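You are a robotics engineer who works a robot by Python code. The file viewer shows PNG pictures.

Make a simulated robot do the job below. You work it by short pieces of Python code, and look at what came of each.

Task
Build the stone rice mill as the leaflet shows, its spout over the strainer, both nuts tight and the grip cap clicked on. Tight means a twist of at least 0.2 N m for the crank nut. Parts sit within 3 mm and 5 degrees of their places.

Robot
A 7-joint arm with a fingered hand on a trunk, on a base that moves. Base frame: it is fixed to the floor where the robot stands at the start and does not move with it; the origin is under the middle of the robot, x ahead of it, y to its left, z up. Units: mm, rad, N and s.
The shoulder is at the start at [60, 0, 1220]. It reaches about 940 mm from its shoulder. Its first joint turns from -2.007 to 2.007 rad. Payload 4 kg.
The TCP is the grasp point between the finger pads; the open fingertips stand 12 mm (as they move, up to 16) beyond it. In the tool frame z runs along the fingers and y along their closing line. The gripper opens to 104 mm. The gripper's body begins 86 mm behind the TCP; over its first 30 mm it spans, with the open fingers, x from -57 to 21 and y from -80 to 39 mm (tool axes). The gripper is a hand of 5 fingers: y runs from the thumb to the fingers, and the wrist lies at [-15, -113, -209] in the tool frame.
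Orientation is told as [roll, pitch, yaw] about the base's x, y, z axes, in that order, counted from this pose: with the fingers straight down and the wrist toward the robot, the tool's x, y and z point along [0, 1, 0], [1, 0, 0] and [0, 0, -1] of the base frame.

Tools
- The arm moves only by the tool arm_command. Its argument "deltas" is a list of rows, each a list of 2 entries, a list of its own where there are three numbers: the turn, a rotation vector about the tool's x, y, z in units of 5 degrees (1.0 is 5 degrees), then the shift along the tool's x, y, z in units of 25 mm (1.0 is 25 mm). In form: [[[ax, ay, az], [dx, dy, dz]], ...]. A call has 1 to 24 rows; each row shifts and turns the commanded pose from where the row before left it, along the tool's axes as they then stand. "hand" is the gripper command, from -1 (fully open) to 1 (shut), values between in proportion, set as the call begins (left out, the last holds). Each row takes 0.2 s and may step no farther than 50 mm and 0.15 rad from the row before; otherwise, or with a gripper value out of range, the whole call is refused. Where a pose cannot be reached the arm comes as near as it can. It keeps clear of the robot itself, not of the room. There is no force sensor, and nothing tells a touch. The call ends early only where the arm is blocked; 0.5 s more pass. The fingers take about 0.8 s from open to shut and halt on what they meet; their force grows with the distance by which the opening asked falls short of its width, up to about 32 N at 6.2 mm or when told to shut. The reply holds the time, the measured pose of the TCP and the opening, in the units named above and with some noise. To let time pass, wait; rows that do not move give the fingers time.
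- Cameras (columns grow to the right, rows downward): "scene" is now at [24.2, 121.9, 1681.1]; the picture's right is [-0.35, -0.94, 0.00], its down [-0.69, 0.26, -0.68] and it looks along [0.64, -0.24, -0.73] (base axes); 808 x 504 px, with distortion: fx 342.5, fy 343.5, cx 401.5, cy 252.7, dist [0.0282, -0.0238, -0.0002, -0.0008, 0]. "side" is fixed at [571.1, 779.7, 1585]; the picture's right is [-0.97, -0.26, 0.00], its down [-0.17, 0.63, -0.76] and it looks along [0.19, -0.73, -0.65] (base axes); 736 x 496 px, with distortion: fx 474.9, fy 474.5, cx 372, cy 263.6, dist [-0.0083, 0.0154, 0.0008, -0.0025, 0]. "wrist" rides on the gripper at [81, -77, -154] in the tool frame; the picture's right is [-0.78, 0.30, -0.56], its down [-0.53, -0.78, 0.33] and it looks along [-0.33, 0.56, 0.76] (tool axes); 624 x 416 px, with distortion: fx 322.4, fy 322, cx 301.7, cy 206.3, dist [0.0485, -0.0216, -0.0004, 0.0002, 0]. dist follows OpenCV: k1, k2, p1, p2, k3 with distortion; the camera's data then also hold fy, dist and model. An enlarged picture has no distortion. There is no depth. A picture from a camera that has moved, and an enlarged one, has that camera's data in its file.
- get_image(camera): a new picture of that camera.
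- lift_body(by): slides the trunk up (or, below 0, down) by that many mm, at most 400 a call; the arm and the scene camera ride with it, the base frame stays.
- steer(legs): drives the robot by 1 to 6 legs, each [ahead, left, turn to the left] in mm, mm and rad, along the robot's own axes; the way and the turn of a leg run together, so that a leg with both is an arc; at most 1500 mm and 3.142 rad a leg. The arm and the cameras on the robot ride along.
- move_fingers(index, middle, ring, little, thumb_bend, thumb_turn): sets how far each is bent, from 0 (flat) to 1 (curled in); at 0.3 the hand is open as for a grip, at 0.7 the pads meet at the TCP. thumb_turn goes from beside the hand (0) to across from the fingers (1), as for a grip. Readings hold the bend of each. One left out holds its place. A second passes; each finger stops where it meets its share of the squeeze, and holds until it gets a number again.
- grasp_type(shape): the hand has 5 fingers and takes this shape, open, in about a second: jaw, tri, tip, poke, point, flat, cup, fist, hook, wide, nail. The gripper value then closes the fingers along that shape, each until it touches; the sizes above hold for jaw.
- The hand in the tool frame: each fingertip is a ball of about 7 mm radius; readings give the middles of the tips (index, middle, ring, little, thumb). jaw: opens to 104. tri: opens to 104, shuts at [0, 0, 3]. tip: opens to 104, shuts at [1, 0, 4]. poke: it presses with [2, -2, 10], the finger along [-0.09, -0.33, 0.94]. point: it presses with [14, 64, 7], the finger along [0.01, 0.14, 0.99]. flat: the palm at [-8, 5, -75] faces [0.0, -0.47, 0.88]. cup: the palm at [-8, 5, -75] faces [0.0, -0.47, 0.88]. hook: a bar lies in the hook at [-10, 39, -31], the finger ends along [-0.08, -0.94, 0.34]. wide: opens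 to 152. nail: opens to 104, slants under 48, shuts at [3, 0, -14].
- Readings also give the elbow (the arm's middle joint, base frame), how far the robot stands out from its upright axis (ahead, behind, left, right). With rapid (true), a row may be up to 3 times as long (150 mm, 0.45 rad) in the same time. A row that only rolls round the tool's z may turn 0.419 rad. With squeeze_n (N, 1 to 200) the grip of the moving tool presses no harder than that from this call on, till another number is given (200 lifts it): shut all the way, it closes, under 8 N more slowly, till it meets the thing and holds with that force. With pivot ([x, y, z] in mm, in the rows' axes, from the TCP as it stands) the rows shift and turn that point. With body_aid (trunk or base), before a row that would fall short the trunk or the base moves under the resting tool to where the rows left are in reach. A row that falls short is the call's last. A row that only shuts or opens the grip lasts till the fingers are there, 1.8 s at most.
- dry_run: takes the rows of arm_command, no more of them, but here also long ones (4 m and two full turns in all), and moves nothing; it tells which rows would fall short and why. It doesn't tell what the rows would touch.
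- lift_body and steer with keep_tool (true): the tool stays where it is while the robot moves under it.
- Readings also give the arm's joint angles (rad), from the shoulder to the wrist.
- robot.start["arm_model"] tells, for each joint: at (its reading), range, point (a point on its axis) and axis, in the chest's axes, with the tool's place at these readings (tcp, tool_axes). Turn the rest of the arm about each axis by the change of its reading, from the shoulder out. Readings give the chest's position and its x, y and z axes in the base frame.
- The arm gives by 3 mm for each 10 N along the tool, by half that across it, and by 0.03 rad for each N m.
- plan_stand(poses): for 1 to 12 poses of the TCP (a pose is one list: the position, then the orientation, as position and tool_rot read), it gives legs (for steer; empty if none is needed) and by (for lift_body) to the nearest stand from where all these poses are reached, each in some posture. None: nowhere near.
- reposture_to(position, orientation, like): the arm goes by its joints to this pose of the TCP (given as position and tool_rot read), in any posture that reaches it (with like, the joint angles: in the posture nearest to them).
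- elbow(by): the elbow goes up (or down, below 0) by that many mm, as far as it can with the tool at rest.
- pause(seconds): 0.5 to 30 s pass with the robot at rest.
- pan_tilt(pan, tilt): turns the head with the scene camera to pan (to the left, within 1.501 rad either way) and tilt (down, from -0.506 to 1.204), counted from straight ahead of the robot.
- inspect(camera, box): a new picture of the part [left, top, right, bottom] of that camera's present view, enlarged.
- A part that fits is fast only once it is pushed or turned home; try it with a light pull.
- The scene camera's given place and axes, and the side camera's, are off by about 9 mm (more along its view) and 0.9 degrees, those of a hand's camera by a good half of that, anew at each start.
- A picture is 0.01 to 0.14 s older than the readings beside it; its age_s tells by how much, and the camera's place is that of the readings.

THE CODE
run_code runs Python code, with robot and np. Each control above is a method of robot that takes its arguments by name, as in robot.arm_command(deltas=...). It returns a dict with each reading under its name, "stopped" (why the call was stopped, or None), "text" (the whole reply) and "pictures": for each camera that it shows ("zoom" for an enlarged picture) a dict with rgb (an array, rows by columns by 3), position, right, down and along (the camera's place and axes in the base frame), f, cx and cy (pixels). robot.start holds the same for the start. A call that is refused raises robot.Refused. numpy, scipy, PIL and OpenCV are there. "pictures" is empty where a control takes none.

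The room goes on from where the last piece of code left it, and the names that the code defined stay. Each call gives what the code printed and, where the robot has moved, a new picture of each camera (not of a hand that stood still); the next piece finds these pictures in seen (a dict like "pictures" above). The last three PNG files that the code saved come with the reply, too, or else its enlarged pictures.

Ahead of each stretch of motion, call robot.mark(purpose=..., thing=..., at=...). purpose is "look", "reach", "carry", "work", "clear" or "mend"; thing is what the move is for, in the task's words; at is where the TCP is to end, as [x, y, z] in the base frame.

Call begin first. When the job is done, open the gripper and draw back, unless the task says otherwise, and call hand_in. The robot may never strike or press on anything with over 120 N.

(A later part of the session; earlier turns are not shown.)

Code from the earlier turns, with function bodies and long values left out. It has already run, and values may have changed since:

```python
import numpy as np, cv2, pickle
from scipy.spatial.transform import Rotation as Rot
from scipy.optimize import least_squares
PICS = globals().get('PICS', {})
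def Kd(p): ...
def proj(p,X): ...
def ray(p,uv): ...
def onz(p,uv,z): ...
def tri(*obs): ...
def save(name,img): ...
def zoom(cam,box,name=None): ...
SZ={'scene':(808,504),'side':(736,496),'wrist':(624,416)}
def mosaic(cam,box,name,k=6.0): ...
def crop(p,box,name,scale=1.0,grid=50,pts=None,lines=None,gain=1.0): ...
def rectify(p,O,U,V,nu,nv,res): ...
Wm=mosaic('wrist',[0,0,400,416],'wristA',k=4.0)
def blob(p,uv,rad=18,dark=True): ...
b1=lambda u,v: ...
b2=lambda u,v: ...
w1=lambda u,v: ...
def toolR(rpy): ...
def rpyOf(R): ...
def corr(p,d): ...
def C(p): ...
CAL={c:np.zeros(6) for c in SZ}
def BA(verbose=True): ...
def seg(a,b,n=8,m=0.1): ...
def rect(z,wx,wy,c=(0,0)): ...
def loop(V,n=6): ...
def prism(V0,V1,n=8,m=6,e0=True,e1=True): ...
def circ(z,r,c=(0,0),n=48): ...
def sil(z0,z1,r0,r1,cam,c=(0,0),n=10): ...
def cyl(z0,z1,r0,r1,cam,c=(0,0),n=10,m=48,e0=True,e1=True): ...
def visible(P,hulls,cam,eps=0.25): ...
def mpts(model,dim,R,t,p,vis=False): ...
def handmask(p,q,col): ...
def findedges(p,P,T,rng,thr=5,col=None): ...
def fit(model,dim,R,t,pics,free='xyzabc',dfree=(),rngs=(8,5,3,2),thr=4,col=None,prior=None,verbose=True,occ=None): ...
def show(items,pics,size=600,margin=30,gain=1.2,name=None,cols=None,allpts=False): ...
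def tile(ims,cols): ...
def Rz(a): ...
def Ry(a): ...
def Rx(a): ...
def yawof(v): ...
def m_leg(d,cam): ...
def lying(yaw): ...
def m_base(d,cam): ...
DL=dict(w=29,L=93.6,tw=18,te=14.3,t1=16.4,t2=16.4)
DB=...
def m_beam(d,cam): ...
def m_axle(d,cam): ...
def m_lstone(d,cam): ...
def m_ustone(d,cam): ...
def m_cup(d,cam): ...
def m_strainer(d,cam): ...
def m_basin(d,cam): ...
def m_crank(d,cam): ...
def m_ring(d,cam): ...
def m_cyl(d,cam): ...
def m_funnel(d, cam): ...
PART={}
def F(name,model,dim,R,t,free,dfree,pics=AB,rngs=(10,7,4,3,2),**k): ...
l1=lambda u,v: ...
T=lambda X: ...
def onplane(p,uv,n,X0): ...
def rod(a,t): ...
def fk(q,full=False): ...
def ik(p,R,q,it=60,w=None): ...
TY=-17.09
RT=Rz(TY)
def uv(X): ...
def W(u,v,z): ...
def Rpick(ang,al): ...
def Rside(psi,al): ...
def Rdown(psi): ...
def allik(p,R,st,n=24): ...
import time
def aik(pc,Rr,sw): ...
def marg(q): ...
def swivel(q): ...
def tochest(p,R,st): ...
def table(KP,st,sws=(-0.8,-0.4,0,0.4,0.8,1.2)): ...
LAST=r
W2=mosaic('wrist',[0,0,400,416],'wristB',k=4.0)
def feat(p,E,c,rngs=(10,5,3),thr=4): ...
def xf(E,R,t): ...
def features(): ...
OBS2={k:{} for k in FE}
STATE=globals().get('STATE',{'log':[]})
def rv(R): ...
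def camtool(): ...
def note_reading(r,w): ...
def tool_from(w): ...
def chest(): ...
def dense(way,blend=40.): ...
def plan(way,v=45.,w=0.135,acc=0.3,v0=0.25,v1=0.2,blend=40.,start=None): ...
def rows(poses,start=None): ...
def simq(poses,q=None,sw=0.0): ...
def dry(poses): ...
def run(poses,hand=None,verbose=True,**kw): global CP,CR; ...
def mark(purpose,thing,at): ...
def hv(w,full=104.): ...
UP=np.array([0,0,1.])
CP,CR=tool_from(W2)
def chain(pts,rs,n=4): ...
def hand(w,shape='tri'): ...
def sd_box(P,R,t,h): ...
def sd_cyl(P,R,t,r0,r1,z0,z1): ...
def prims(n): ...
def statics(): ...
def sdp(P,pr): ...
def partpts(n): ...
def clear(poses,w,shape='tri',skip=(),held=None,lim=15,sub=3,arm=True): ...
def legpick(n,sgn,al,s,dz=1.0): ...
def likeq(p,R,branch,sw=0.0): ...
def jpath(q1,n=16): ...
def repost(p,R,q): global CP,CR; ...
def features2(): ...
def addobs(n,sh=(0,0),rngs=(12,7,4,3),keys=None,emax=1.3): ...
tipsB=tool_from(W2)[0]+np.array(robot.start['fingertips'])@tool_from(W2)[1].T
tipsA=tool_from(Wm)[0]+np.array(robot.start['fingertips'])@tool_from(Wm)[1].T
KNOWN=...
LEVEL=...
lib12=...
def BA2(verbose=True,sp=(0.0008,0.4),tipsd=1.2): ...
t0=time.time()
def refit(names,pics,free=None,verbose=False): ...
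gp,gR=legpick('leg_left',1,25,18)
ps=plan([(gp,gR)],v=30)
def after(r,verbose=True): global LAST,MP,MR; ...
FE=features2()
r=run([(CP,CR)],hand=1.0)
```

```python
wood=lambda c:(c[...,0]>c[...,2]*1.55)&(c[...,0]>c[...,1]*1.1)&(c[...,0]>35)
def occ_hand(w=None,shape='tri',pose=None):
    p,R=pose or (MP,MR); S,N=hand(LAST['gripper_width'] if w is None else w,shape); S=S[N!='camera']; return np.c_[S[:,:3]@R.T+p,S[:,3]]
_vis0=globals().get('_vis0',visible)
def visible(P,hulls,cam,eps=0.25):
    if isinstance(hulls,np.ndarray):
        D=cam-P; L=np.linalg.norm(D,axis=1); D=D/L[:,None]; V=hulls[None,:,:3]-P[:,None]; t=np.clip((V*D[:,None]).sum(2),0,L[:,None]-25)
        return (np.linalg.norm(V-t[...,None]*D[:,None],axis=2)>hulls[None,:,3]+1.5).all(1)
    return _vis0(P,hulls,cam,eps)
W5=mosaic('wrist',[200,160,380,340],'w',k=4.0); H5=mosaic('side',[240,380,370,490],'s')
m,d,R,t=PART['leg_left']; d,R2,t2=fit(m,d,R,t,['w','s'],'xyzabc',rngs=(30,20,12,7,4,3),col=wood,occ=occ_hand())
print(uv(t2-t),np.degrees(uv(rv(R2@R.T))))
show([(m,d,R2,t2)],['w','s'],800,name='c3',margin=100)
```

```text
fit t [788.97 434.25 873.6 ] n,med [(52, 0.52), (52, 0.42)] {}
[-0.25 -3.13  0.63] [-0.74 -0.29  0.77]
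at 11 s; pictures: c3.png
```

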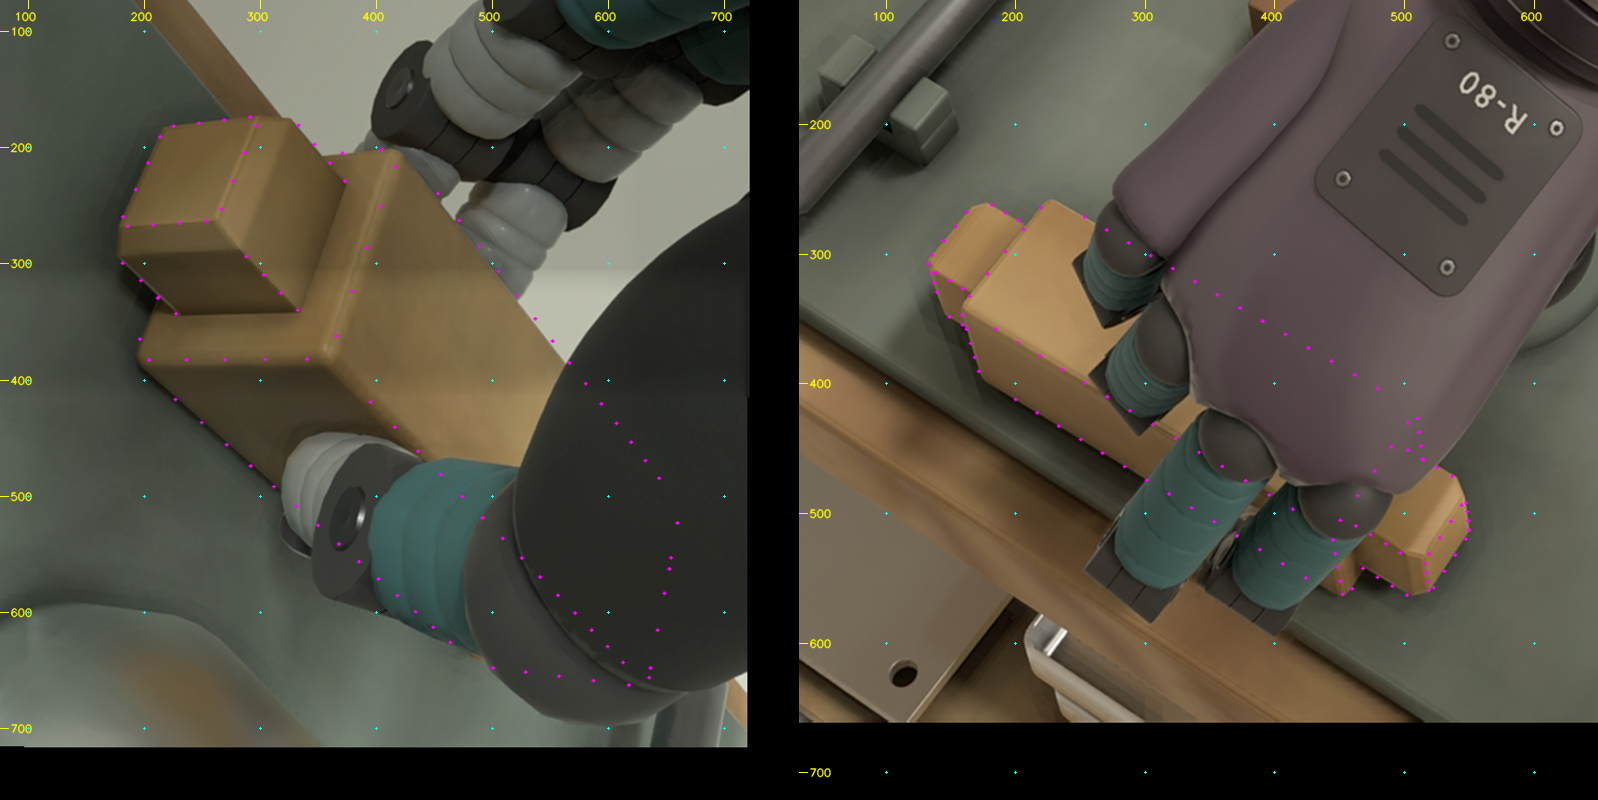

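```python
def setp(n,R,t): m,d,_,_=PART[n]; PART[n]=(m,d,R,np.array(t,float))
def grab(n,pose=None):
    p,R=pose or (MP,MR); STATE['held']=n; STATE['T']=(R.T@PART[n][2],R.T@(PART[n][3]-p))
def follow(pose=None):
    p,R=pose or (MP,MR); Rh,th=STATE['T']; setp(STATE['held'],R@Rh,p+R@th)
def toolfor(Rp,tp):
    Rh,th=STATE['T']; R=Rp@Rh.T; return np.array(tp)-R@th,R
def mort(k): m,d,R,t=PART['base']; return t+R@np.array({'F':(79.7,0,0),'N':(-79.7,0,0),'L':(0,79.8,0),'R':(0,-79.8,0)}[k])
def legtarget(k,Rwant):
    Rh,th=STATE['T']; Rb=PART['base'][2]; c=[Rb@Rz(a)@f for a in(0,90,180,270) for f in(np.eye(3),Rx(180))]
    Rp=min(c,key=lambda Rp:np.linalg.norm(rv(Rp@Rh.T@Rwant.T))); return Rp,mort(k)+UP*47
def mid(Ra,Rb_,s): return Rot.from_rotvec(rv(Rb_@Ra.T)*s).as_matrix()@Ra
setp('leg_left',R2,t2); grab('leg_left')
Rp,tp=legtarget('L',Rside(90,25)); ip,iR=toolfor(Rp,tp); print(uv(ip),np.degrees(rv(iR@Rside(90,25).T)))
way=[(CP+UP*70,CR,50),(W(640,480,1070),mid(CR,iR,0.3),150),(ip+UP*130+RT@[0,60,0],mid(CR,iR,0.97),90),(ip+UP*60,iR,30),(ip+UP*26,iR)]
ps=plan(way,v=48); print(len(ps)); print(simq(ps)); clear(ps,26,held=('leg_left',(MP,MR))); print(dry(ps))
```

```text
[675.08  -2.71 947.48] [ 0.53  0.72 -0.71]
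21
[[-0.84  0.99  0.    1.72 -0.43 -0.34 -0.4 ]
 [-0.83  0.9   0.    1.76 -0.53 -0.31 -0.3 ]
 [-0.77  0.79  0.    1.84 -0.73 -0.33 -0.06]
 [-0.67  0.7   0.    1.92 -0.91 -0.39  0.17]
 [-0.56  0.62  0.    1.99 -1.07 -0.47  0.37]
 [-0.44  0.56  0.    2.04 -1.19 -0.55  0.54]
 [-0.32  0.52  0.    2.08 -1.29 -0.65  0.67]
 [-0.19  0.51  0.    2.1  -1.38 -0.74  0.78]
 [-0.05  0.51  0.    2.11 -1.45 -0.83  0.88]
 [ 0.08  0.53 -0.    2.11 -1.52 -0.92  0.97]
 [ 0.21  0.56 -0.    2.09 -1.59 -1.    1.06]
 [ 0.33  0.6  -0.    2.05 -1.65 -1.07  1.16]
 [ 0.44  0.65 -0.    2.   -1.71 -1.14  1.27]
 [ 0.54  0.69 -0.    1.94 -1.76 -1.2   1.38]
 [ 0.64  0.74 -0.    1.88 -1.8  -1.25  1.51]
 [ 0.72  0.79 -0.    1.8  -1.84 -1.29  1.64]
 [ 0.79  0.86 -0.    1.7  -1.87 -1.34  1.77]
 [ 0.86  0.96 -0.    1.59 -1.9  -1.37  1.87]
 [ 0.9   1.08 -0.    1.48 -1.92 -1.38  1.89]
 [ 0.91  1.16 -0.    1.41 -1.93 -1.38  1.88]
 [ 0.92  1.2  -0.    1.39 -1.92 -1.38  1.86]]
clear: base/HELD 10.0@20 of 21
every row is in reach
fingertips at the last pose, as now bent (base frame): [[665.0, -200.0, 980.0], [664.0, -208.0, 964.0], [619.0, -260.0, 976.0], [615.0, -269.0, 968.0], [627.0, -194.0, 973.0]]
at 11 s; pictures: scene, wrist, side
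```

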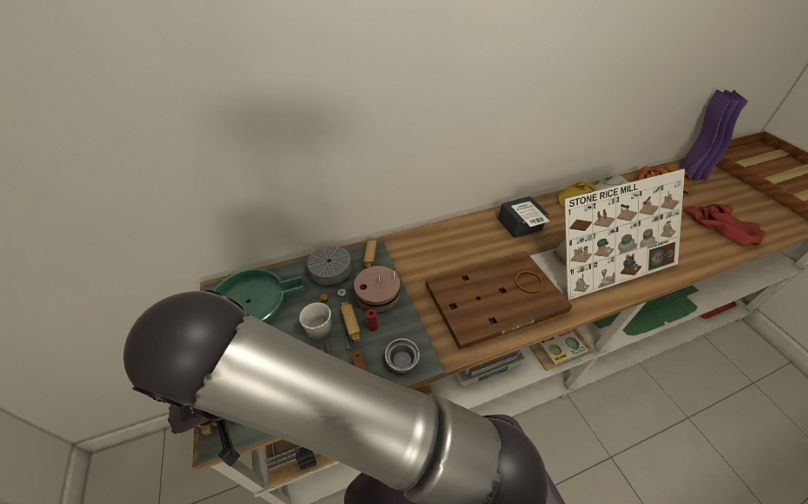

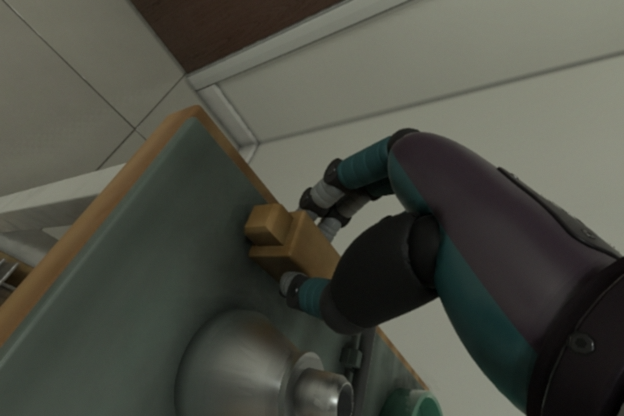

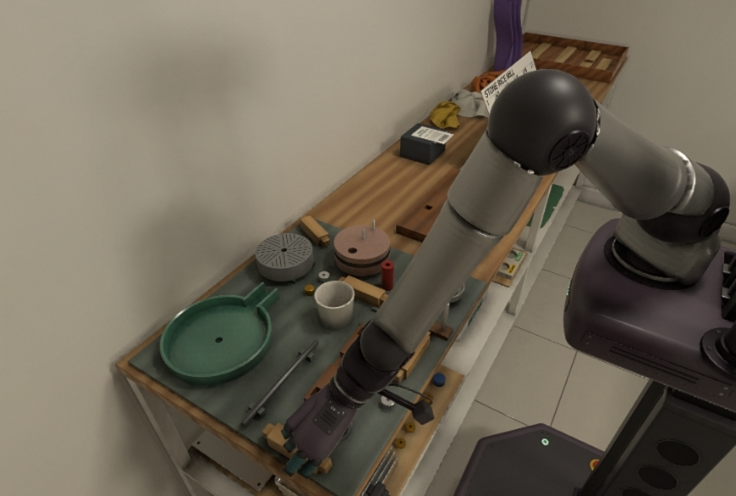

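```python
mark('carry','leg',ip); run(ps); follow()
def around(cam,pts,name,k=6.0,pad=12):
    g=robot.inspect(camera=cam,box=[0,0,*SZ[cam]])['pictures']['zoom']; p=dict(robot.start['pictures'][cam]); p.update({a:g[a] for a in('position','right','down','along')}); p['cam']=cam
    pts=np.array(pts); pts=pts[(pts-p['position'])@p['along']>20]; q=proj(C(p),pts); lo=np.maximum(q.min(0)-pad,0); hi=np.minimum(q.max(0)+pad,SZ[cam])
    return mosaic(cam,[*lo,*hi],name,k)
def basepts(r=100): m,d,R,t=PART['base']; return rect(0,2*r,2*r)@R.T+t
def snap(pts,tag='',cams=('side','scene','wrist'),kw=4.0):
    for c in cams: around(c,pts,{'side':'s','scene':'h','wrist':'w'}[c]+tag,kw if c=='wrist' else 6.0)
snap(np.vstack([basepts(120),partpts('leg_left')]),'1')
show([PART['leg_left'],PART['base']],['s1','h1','w1'],600,name='c4',margin=0)
show([PART['leg_left']],['s1','h1','w1'],600,name='c5',margin=60)
```

```text
t 16.7 stopped None | tcp [675.7  -4.3 972.1] err [ 0.6 -1.6 -1.4] [-0.2 -1.8 -0.5] rot [-0.02 -0.01  0.19] | w 22.5 q [ 0.78  1.22 -0.21  1.4  -1.76 -1.5   1.82] cz 1219.7
at 17 s; pictures: scene, wrist, side, c4.png, c5.png
```

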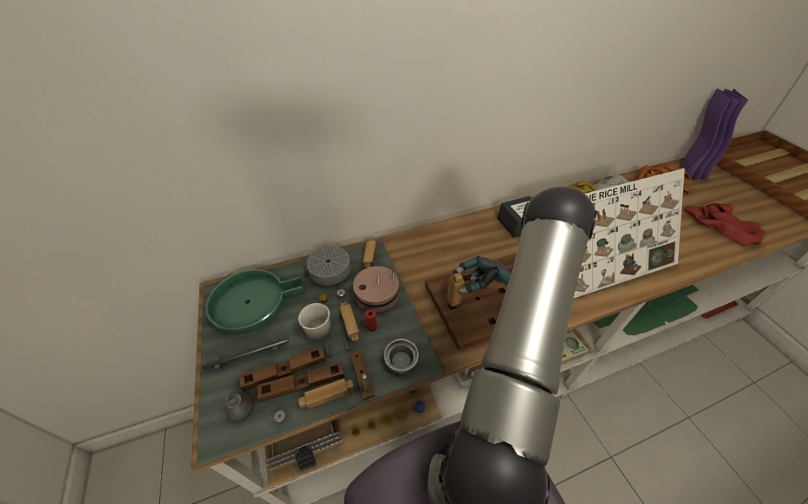

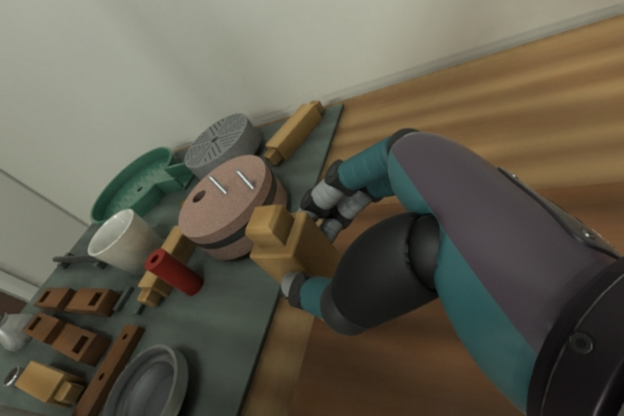

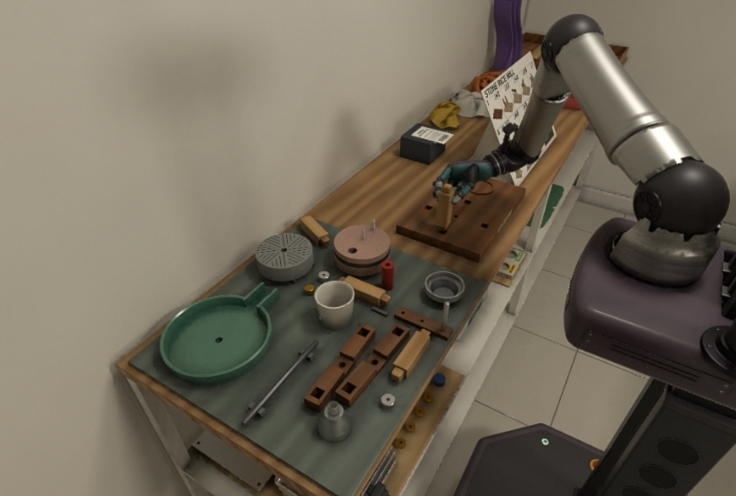

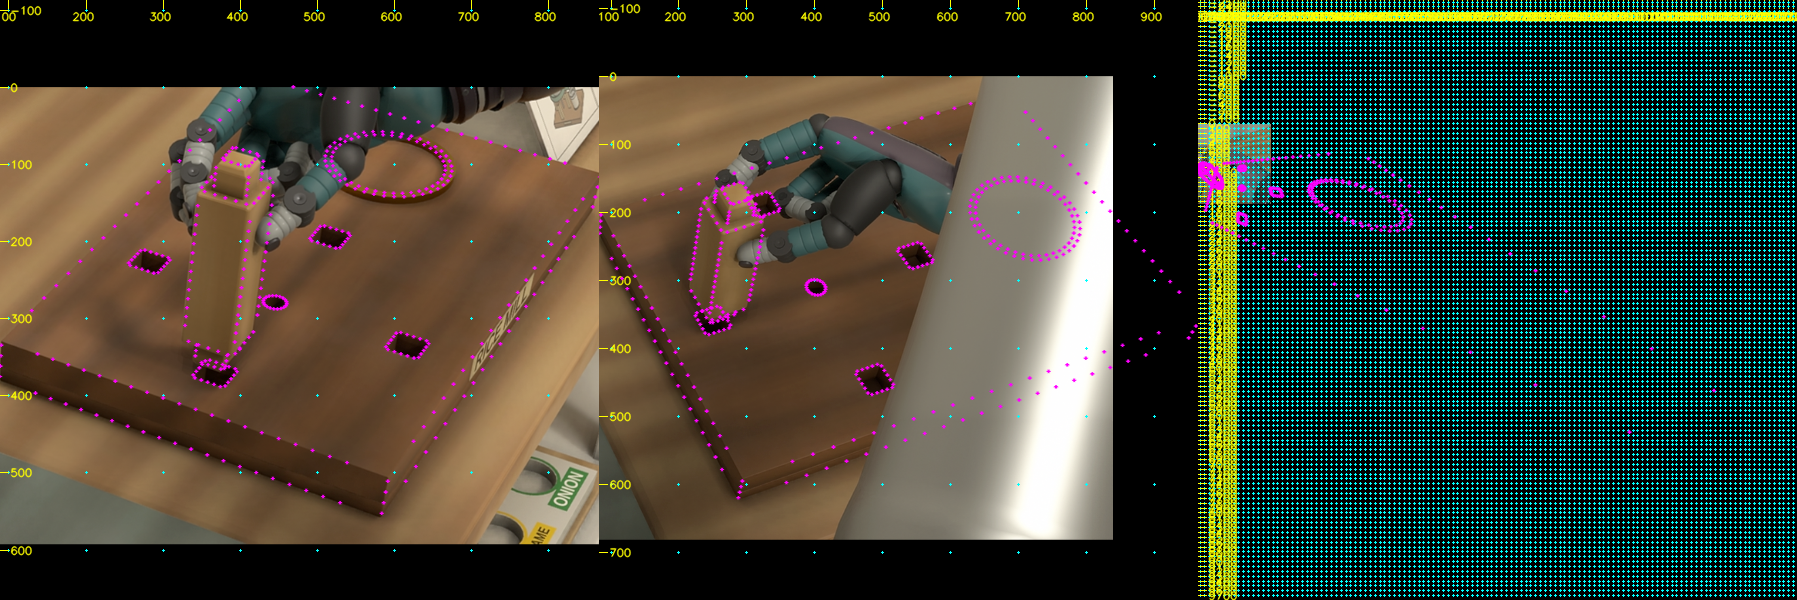

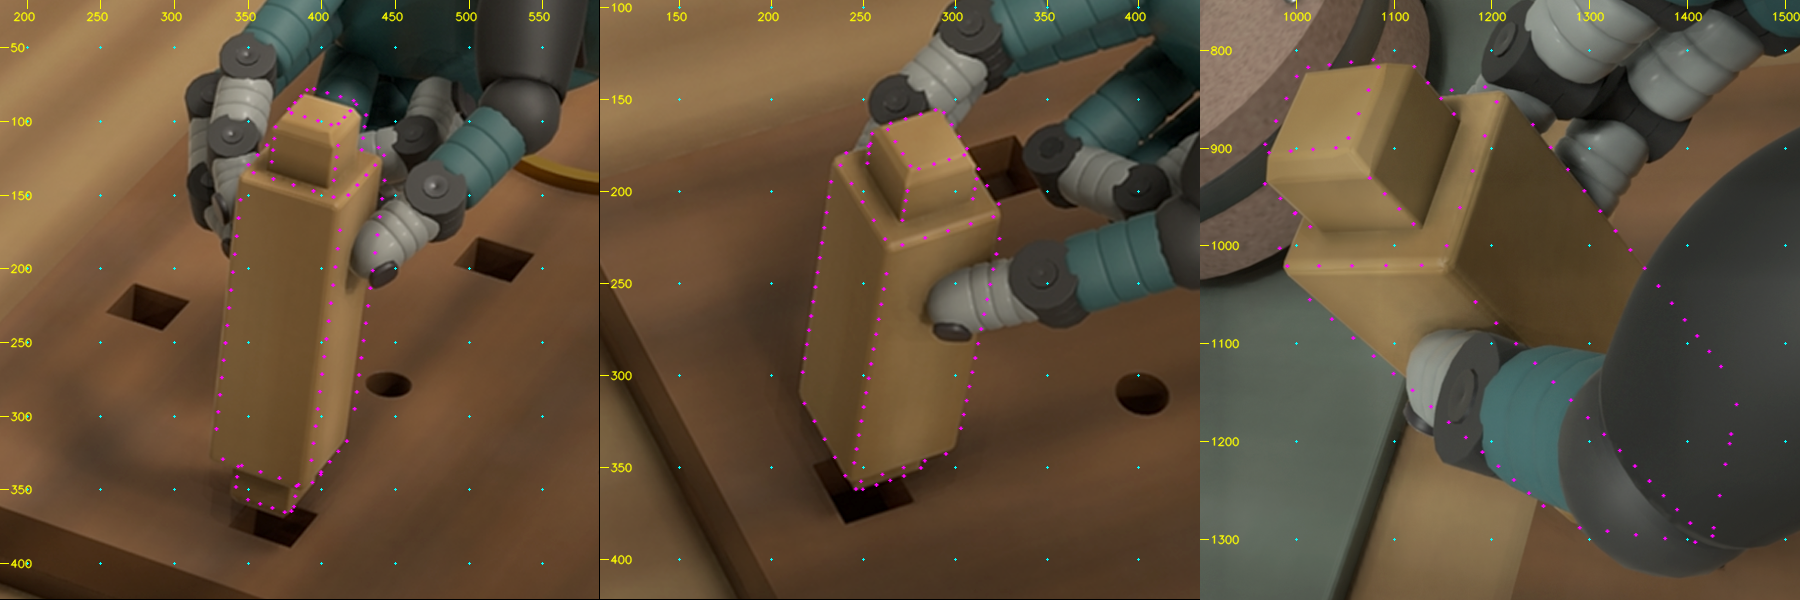

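```python
PICS['wristE']=PICS['w1']; PICS['sceneE']=PICS['h1']
FE=features2(); addobs('wristE',keys=['feed','ust','lstone','grip','cupr','cr1','cr2','bm1r','bm2r'],emax=1.0); addobs('sceneE',keys=['hC','mR','mN'],rngs=(5,3))
OBS2['llE']={k:v for k,v in OBS2['llE'].items()}
PT2=BA2()
refit([n for n in PART if n!='leg_left'],['sceneA','sideA','sceneB'])
def register(n,parts=('base',),occ=None,rngs=(6,4,3,2)):
    """small turn of the picture so that known fixed parts fit"""
    PICS[n].pop('extra',None); ex=np.zeros(6)
    for rng in rngs:
        p=corr(C(n),ex); Ps=[];Ts=[]
        for k in parts:
            P,T,v=mpts(*PART[k],p,True)
            if occ is not None: v&=visible(P,occ,p['position'])
            v&=(P-p['position'])@p['along']>30; Ps.append(P[v]); Ts.append(T[v])
        P=np.vstack(Ps); T=np.vstack(Ts); q,nn,ok,g=findedges(p,P,T,rng,6); p0=C(n); sc=np.array([.001]*3+[.5]*3)
        s=least_squares(lambda x:np.r_[((proj(corr(p0,x*sc),P[ok])-q[ok])*nn[ok]).sum(1),x],ex/sc,loss='cauchy',f_scale=0.7); ex=s.x*sc
    PICS[n]['extra']=ex; c=PART[parts[0]][3]
    print('reg',n,'shift px',(proj(C(n),c)-proj(p0,c))[0].round(1),'n',ok.sum(),'med',np.median(abs(s.fun[:-6])).round(2))
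register('s1',occ=occ_hand()); register('h1',occ=occ_hand())
def measure(n,pics,col=None,rngs=(10,6,4,3,2),free='xyzabc',shape='tri',prior=(10,0.1),occ=True,thr=4):
    m,d,R,t=PART[n]; d,R2,t2=fit(m,d,R,t,pics,free,rngs=rngs,col=col,occ=occ_hand(shape=shape) if occ else None,prior=prior,thr=thr)
    print('   moved',uv(t2-t).round(2),np.degrees(uv(rv(R2@R.T))).round(2)); return R2,t2
def legerr(k,R,t):
    Rb=PART['base'][2]; c=[Rb@Rz(a)@f for a in(0,90,180,270) for f in(np.eye(3),Rx(180))]; Rp=min(c,key=lambda Rp:np.linalg.norm(rv(R@Rp.T)))
    dn=R[:,2]*-np.sign(R[2,2]); print('   tip-mortise',uv(t+dn*63.2-mort(k)).round(2),'shoulder gap',round((t+dn*46.8-mort(k))[2],2),'rot',np.degrees(uv(rv(R@Rp.T))).round(2))
for pics in(['s1','h1'],['w1'],['s1','h1','w1']):
    R2,t2=measure('leg_left',pics,wood,rngs=(14,8,5,3,2)); legerr('L',R2,t2)
show([(m_leg,DL,R2,t2)],['s1','h1','w1'],600,name='c6',margin=40)
```

```text
wristE  cr1[-4.1  2.7]0.2 cr2[-4.5  3.2]0.2 grip[-4.9  2.4]0.1 lstone[-4.6  1. ]0.5 feed[-4.8  1.7]0.2 ust[-4.8  1.8]0.3 cupr[-4.3  2.1]0.5 bm1r[-3.6  2.7]0.3 bm2r[-3.7  3. ]0.3
sceneE  mN[0.1 0.2]0.1 mR[ 0.5 -0. ]0.1 hC[ 0.2 -0. ]0.1
scene [0.76 0.   0.58] [-1.02  7.55 -8.65]
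side [0.5  0.15 0.28] [-3.51 -3.25 -3.34]
wrist [ 0.12 -0.17  0.01] [-2.15  6.54 -2.53]
  sceneA [-0.01  0.01  0.  ] [ 0.2   0.08 -0.29] rms 0.21
  sceneB [ 0.01  0.01 -0.  ] [-0.14  0.03  0.18] rms 0.16
  sceneC [ 0.   -0.01  0.  ] [-0.04 -0.03  0.02] rms 0.09
  sceneE [ 0.   -0.01  0.  ] [-0.02 -0.03  0.03] rms 0.12
  wristA [0.04 0.01 0.  ] [ 0.11 -0.29  0.13] rms 0.13
  wristB [-0.03 -0.01 -0.02] [-0.26  0.46  0.01] rms 0.14
  wristC [-0.   -0.03 -0.01] [-0.2   0.13 -0.31] rms 0.53
  wristD [-0.    0.01 -0.  ] [0.28 0.07 0.03] rms 0.29
  wristE [0.   0.01 0.02] [ 0.05 -0.24  0.16] rms 0.13
tips mm [[-0.4, 0.8], [0.2, 0.1], [-0.5, 0.6], [0.2, 0.6], [0.6, -0.4], [-0.3, 0.9], [0.3, 1.6], [0.3, -1.4], [-0.7, -0.9], [-0.2, -0.7], [-1.6, -0.6], [-0.9, -0.5]]
{'hC': [674.0, -75.6, 878.4], 'mL': [674.0, 4.3, 878.4], 'mR': [673.9, -155.5, 878.4], 'mF': [753.8, -75.7, 878.4], 'mN': [594.1, -75.5, 878.4], 'llE': [563.9, 651.5, 873.2], 'basin': [903.7, 547.2, 865.8], 'lstone': [938.3, 298.3, 909.2], 'bm2': [610.6, 435.7, 869.9]} span 159.82995758707412 159.7185035680945 cost 23.26230363296023
sd hC [0.55 0.42 0.56]
reg s1 shift px [-0.3  0.1] n 218 med 0.17
reg h1 shift px [ 0.5 -0.1] n 139 med 0.13
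fit t [ 646.89 -196.64  947.46] n,med [(94, 0.38), (93, 0.3)] {}
   moved [ 2.19  0.11 -2.29] [-0.36 -0.33 -0.12]
   tip-mortise [ 2.6  -2.63  5.76] shoulder gap 22.16 rot [-0.38 -0.33  0.09]
fit t [ 647.67 -196.04  947.83] n,med [(43, 0.4)] {}
   moved [ 2.76  0.9  -1.91] [ 0.63 -0.73 -0.21]
   tip-mortise [ 3.61 -0.74  6.14] shoulder gap 22.54 rot [ 0.61 -0.73 -0.01]
fit t [ 646.93 -196.67  947.56] n,med [(92, 0.35), (93, 0.24), (45, 0.88)] {}
   moved [ 2.24  0.09 -2.19] [-0.29 -0.19  0.02]
   tip-mortise [ 2.5  -2.57  5.86] shoulder gap 22.26 rot [-0.31 -0.2   0.22]
at 17 s; pictures: c6.png
```

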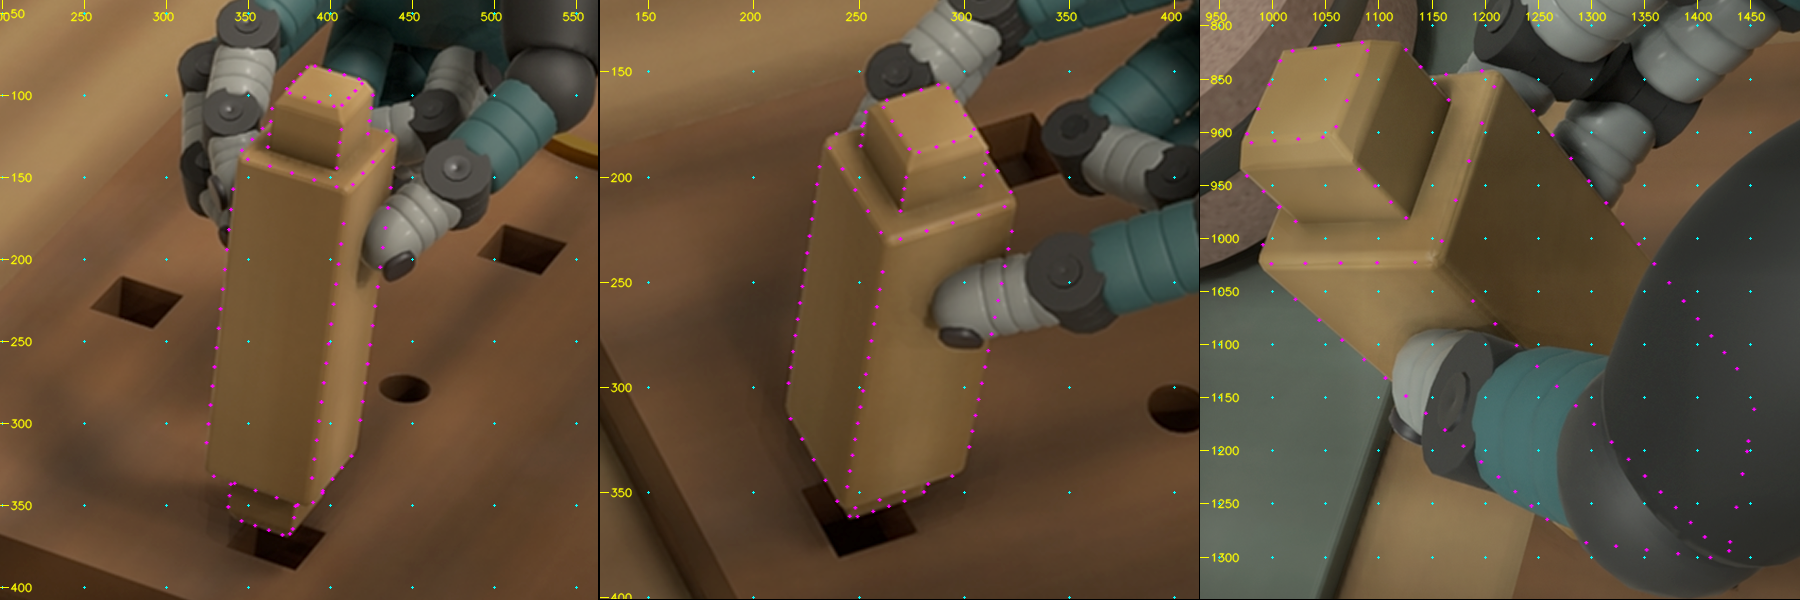

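```python
def align(Rn,tn,Rw,tw):
    """commanded tool pose that takes the held part from (Rn,tn) to (Rw,tw)"""
    D=Rw@Rn.T; return tw+D@(CP-tn),D@CR
def nearest(R,Rb,flips=(np.eye(3),Rx(180)),yaws=(0,90,180,270)): return min([Rb@Rz(a)@f for a in yaws for f in flips],key=lambda Rp:np.linalg.norm(rv(R@Rp.T)))
setp('leg_left',R2,t2); grab('leg_left')
Rw=nearest(R2,PART['base'][2]); tw=mort('L')+UP*46.8; p1,R1=align(R2,t2,Rw,tw); print(uv(p1-CP))
mark('work','leg',p1)
ps=[(p1+UP*h,R1) for h in(20.5,18.5,15,10,5,1,-2)]
run(ps); follow()
snap(np.vstack([basepts(100),partpts('leg_left')]),'1',('side','scene'))
register('s1',occ=occ_hand()); register('h1',occ=occ_hand())
R2,t2=measure('leg_left',['s1','h1'],wood,rngs=(14,8,5,3,2)); legerr('L',R2,t2); print(LAST['fingertips'])
show([(m_leg,DL,R2,t2)],['s1','h1'],600,name='c7',margin=40)
```

```text
[ -2.21   2.09 -22.28]
t 18.4 stopped None | tcp [674.1  -1.3 949.8] err [ 1.3 -0.7  0.6] [ 1.3 -0.9  0.6] rot [-0.28 -0.22 -0.01] | w 22.5 q [ 0.78  1.26 -0.2   1.38 -1.75 -1.49  1.79] cz 1219.7
reg s1 shift px [-0.3  0.1] n 173 med 0.16
reg h1 shift px [ 0.6 -0.3] n 113 med 0.12
fit t [ 645.38 -193.36  926.02] n,med [(83, 0.29), (89, 0.27)] {}
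   moved [-0.98 -0.3   0.77] [ 0.01 -0.06 -0.37]
   tip-mortise [  0.13   0.2  -15.68] shoulder gap 0.72 rot [-0.25 -0.27 -0.57]
[[8.0, 18.7, 3.6], [-10.7, 19.8, 3.5], [-25.2, -3.8, -66.4], [-37.2, -4.9, -70.4], [-1.3, -18.6, 2.2]]
at 18 s; pictures: scene, wrist, side, c7.png
```

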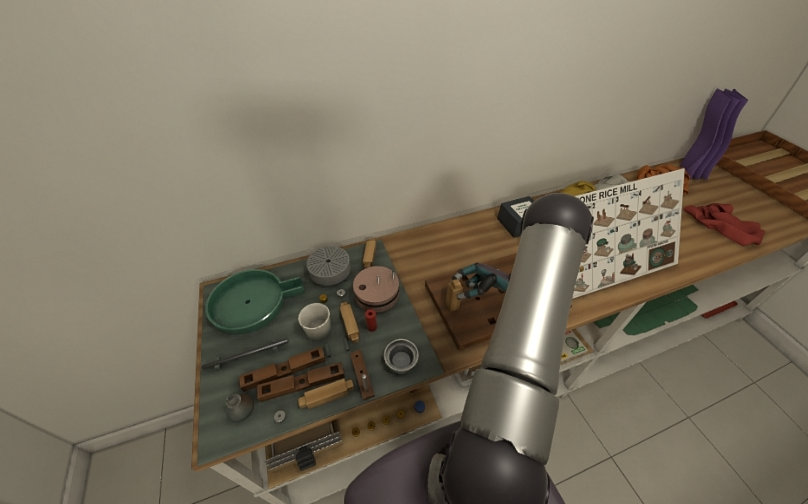

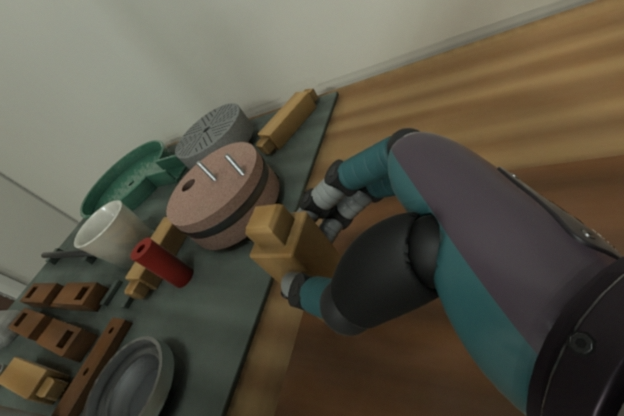

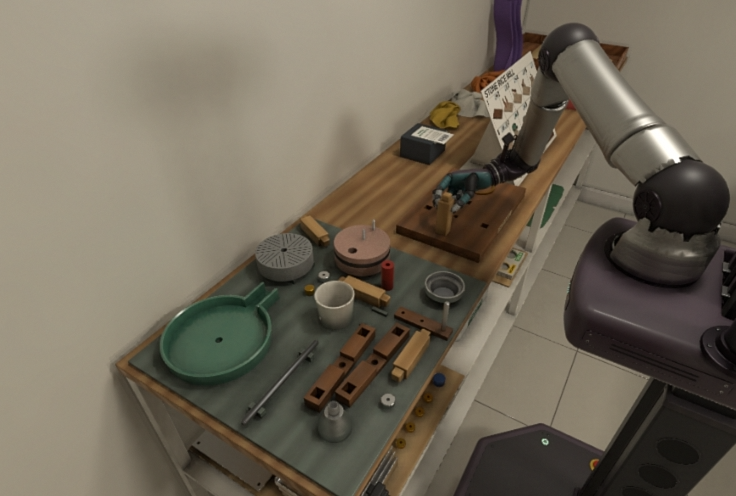

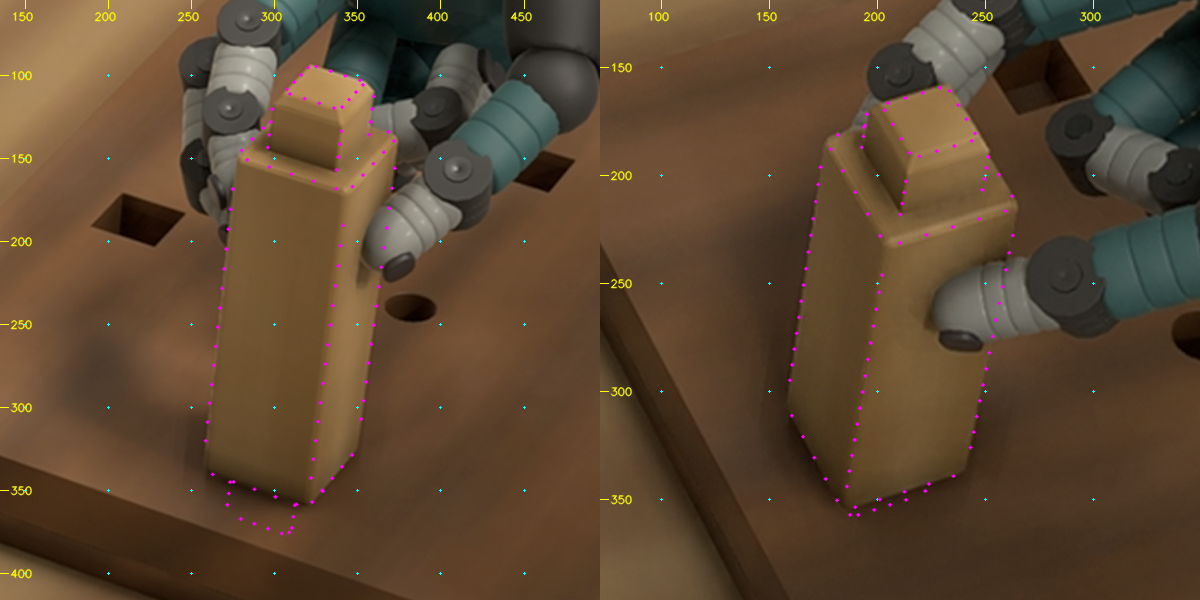

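```python
def quick(n,k,pics=('side','scene'),col=wood,rngs=(8,5,3,2)):
    snap(np.vstack([basepts(90),partpts(n)]),'1',pics); names=[{'side':'s1','scene':'h1','wrist':'w1'}[c] for c in pics]
    for a in names:
        if a!='w1': register(a,occ=occ_hand())
    R2,t2=measure(n,names,col,rngs=rngs); setp(n,R2,t2)
    if k: legerr(k,R2,t2)
    return R2,t2
setp('leg_left',R2,t2)
run([(p1-UP*4,R1),(p1-UP*6,R1)]); quick('leg_left','L'); print(LAST['fingertips'])
run([(p1-UP*2,R1),(p1+UP*2.5,R1)]); quick('leg_left','L'); print(LAST['fingertips'])
```

```text
t 19.3 stopped None | tcp [673.8  -2.4 950.2] err [ 1.  -1.7  5. ] [ 1.5 -0.7  4.3] rot [ 0.12 -0.38 -0.11] | w 23.1 q [ 0.78  1.27 -0.2   1.38 -1.74 -1.5   1.79] cz 1220.4
reg s1 shift px [-0.4  0.2] n 174 med 0.14
reg h1 shift px [0.6 0.1] n 101 med 0.13
fit t [ 645.41 -193.26  926.07] n,med [(84, 0.3), (91, 0.27)] {}
   moved [-0.    0.11  0.05] [ 0.01  0.2  -0.44]
   tip-mortise [ -0.1    0.32 -15.62] shoulder gap 0.78 rot [-0.24 -0.07 -1.02]
[[5.9, 19.1, 4.7], [-9.1, 18.3, 3.0], [-25.2, -3.8, -66.4], [-37.2, -4.9, -70.4], [-0.3, -18.2, 2.2]]
t 20.3 stopped None | tcp [672.3  -1.2 953.5] err [-0.6 -0.6 -0.2] [-0.9 -0.4 -1.6] rot [0.08 0.28 0.04] | w 22.3 q [ 0.78  1.25 -0.21  1.39 -1.75 -1.49  1.8 ] cz 1220.2
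reg s1 shift px [-0.4  0.2] n 184 med 0.14
reg h1 shift px [0.6 0. ] n 102 med 0.15
fit t [ 645.15 -193.17  928.75] n,med [(86, 0.38), (85, 0.33)] {}
   moved [-0.28  0.02  2.67] [-0.42 -1.24  1.38]
   tip-mortise [  1.01  -0.12 -12.93] shoulder gap 3.47 rot [-0.65 -1.31  0.37]
[[9.0, 18.0, 3.9], [-8.3, 19.2, 3.3], [-25.2, -3.8, -66.4], [-37.2, -4.9, -70.4], [-0.9, -19.8, 2.1]]
at 20 s; pictures: scene, wrist, side, 218_zoom.png, 219_zoom.png, 220_zoom.png
```

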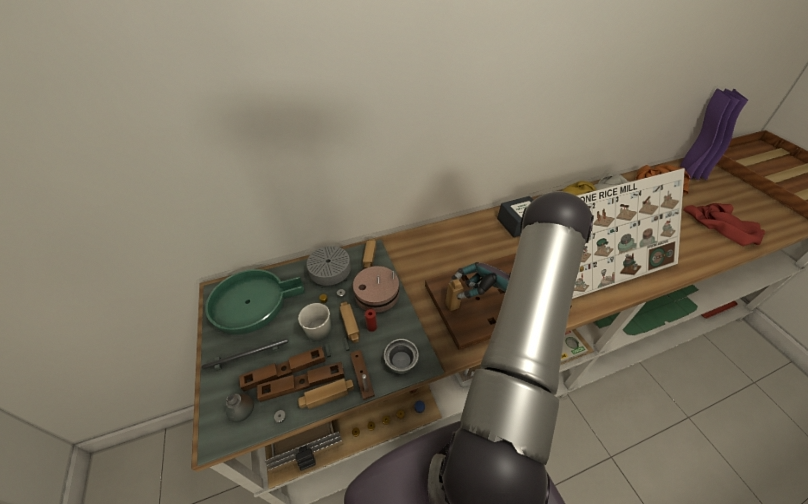

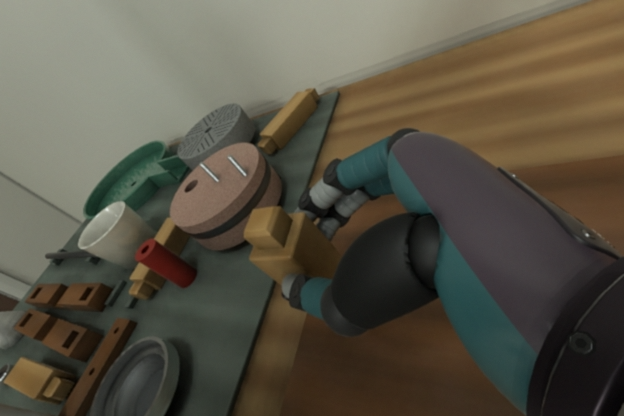

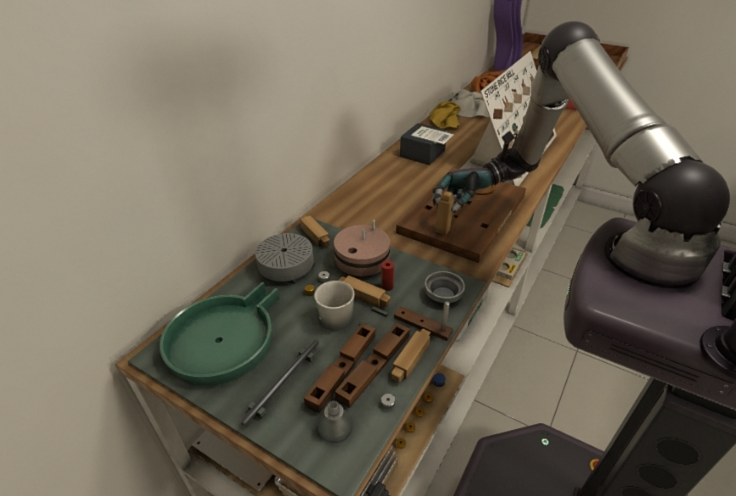

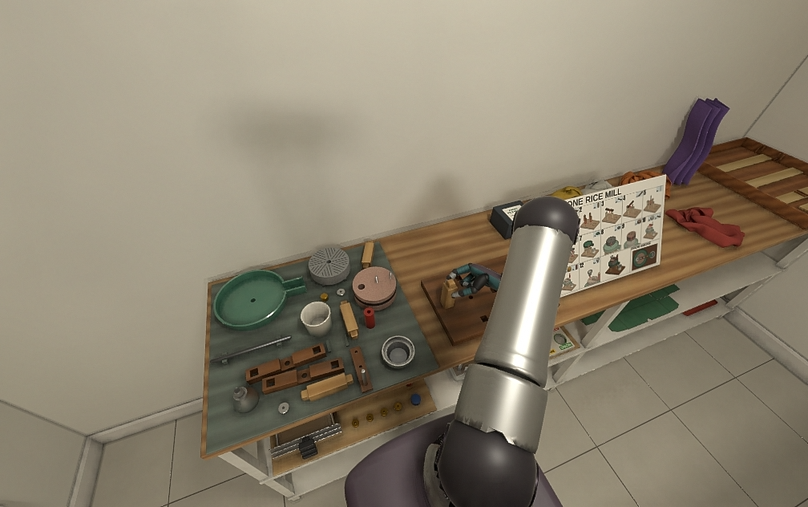

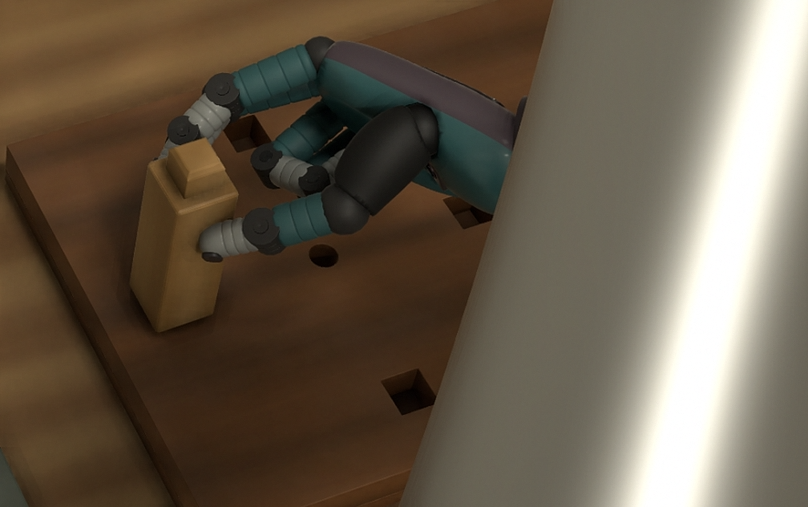

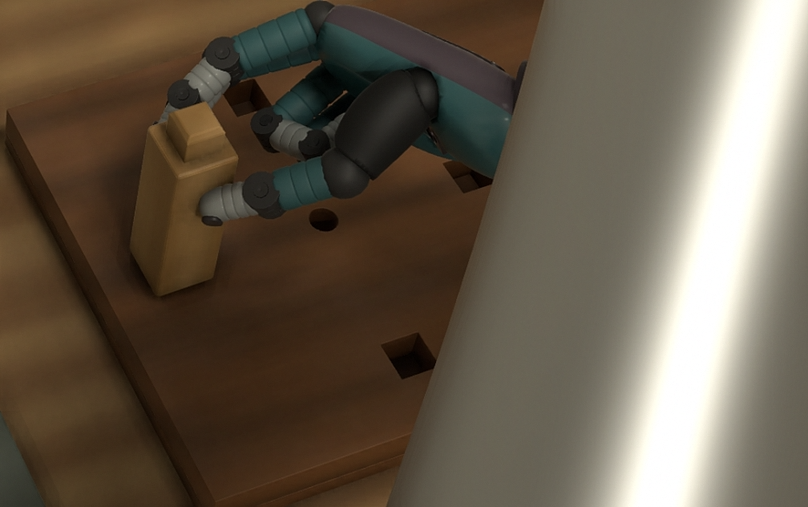

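```python
src=open('lib11.py').read().replace("bz=4*(1-((ty-33)/26)**2)","bz=0.6"); open('lib11.py','w').write(src); exec(src)
mark('work','leg',p1); run([(p1+UP*0,R1),(p1-UP*2,R1)])
setp('leg_left',nearest(PART['leg_left'][2],PART['base'][2]),mort('L')+UP*47.6)
def legpick(n,sgn,al,s,dz=1.0):
    m,d,R,t=PART[n]; ax=R[:,2]*sgn; Rp=Rpick(yawof(ax)-TY,al); c=t-ax*s; c[2]=873+dz
    return c-Rp@np.array([0,0,3.5]),Rp
for al,s in((25,18),(20,18),(25,8),(15,18)):
    gp,gR=legpick('leg_far',1,al,s); print(al,s,uv(gp),likeq(gp,gR,-1)); clear([(gp+UP*80,gR),(gp,gR)],44,sub=10,skip=['leg_far'])
for al,s in((45,28),(40,28),(50,30),(45,33),(55,33)):
    gp,gR=legpick('leg_mid',1,al,s); print(al,s,uv(gp),likeq(gp,gR,-1)); clear([(gp+UP*80,gR),(gp,gR)],38,sub=10,skip=['leg_mid'])
def blank(): save('z',np.zeros((8,8,3)))
blank()
```

```text
t 21.0 stopped None | tcp [672.4  -1.3 951.2] err [-0.4 -0.7  2. ] [-1.4  0.3  2.2] rot [ 0.1   0.42 -0.11] | w 22.3 q [ 0.78  1.26 -0.21  1.39 -1.75 -1.49  1.8 ] cz 1220.3
25 18 [938.35 171.96 877.17] [ 0.19  1.29 -0.    1.05 -1.93 -0.56  0.68]
clear: lstone/middle 4.1@1, mat/index 5.3@1, mat/thumb 8.7@1, lstone/index 11.0@1, mat/middle 12.0@1, table/index 12.1@1 of 2
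20 18 [938.6  171.84 877.29] [ 0.19  1.32 -0.    0.96 -2.1  -0.64  0.9 ]
clear: mat/index 6.0@1, lstone/middle 6.4@1, mat/thumb 8.7@1, mat/middle 11.2@1, lstone/index 12.0@1, table/index 12.8@1 of 2
25 8 [947.47 167.87 877.17] [ 0.19  1.31 -0.    1.   -1.98 -0.58  0.73]
clear: mat/index 5.3@1, mat/thumb 8.7@1, lstone/middle 9.7@1, mat/middle 12.0@1, table/index 12.1@1, lstone/index 15.0@1 of 2
15 18 [938.87 171.72 877.38] [ 0.2   1.36 -0.    0.85 -2.23 -0.74  1.08]
clear: mat/index 6.8@1, lstone/middle 8.6@1, mat/thumb 8.7@1, mat/middle 10.5@1, lstone/index 13.1@1, table/index 13.6@1 of 2
45 28 [699.89 287.28 876.47] [ 0.1   1.08 -0.    2.03 -0.93 -0.95 -1.  ]
clear: mat/index 2.8@1, grip/thumb 3.9@1, mat/thumb 8.6@1, table/index 9.6@1, mat/middle 14.8@1 of 2
40 28 [700.12 287.29 876.68] [ 0.1   1.05 -0.    2.   -1.02 -0.86 -0.85]
clear: mat/index 3.3@1, grip/thumb 3.6@1, mat/thumb 8.6@1, table/index 10.1@1, mat/middle 14.1@1 of 2
50 30 [697.69 287.26 876.25] [ 0.11  1.12 -0.    2.05 -0.87 -1.05 -1.13]
clear: mat/index 2.2@1, grip/thumb 4.5@1, mat/thumb 8.5@1, table/index 9.0@1, strainer/camera 12.2@1 of 2
45 33 [694.89 287.22 876.47] [ 0.1   1.08 -0.    2.04 -0.93 -0.96 -1.01]
clear: mat/index 2.8@1, grip/thumb 5.1@1, mat/thumb 8.6@1, table/index 9.6@1, mat/middle 14.8@1 of 2
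55 33 [694.5  287.22 876.01] [ 0.11  1.17 -0.    2.06 -0.82 -1.16 -1.25]
clear: mat/index 1.8@1, grip/thumb 5.3@1, mat/thumb 8.5@1, table/index 8.6@1, strainer/camera 8.7@1 of 2
at 21 s; pictures: scene, wrist, side, z.png
```

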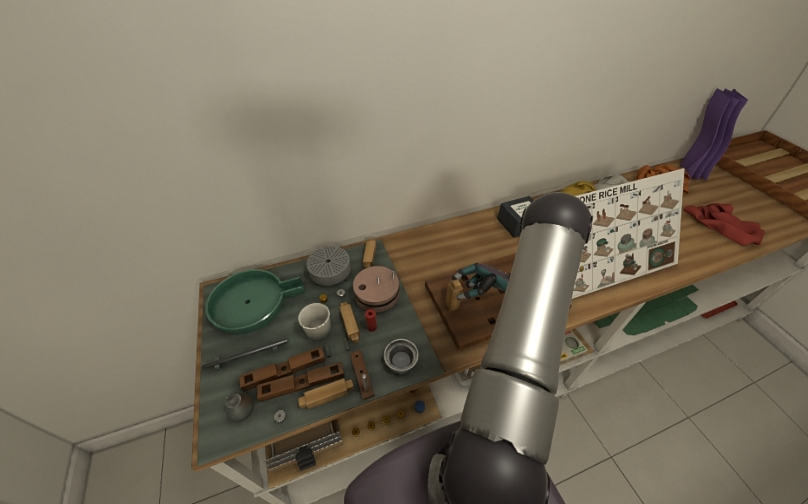

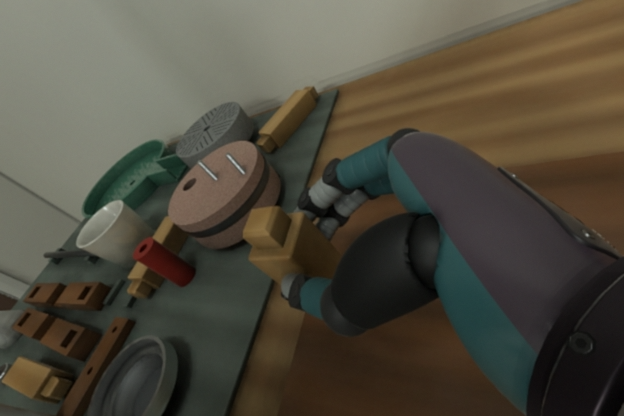

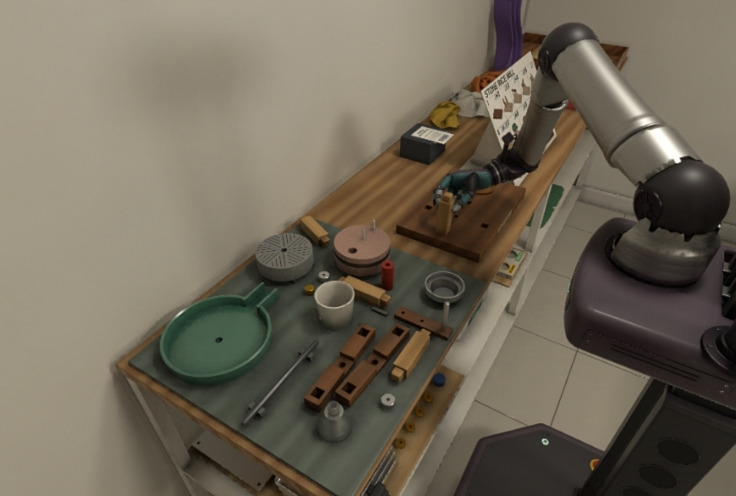

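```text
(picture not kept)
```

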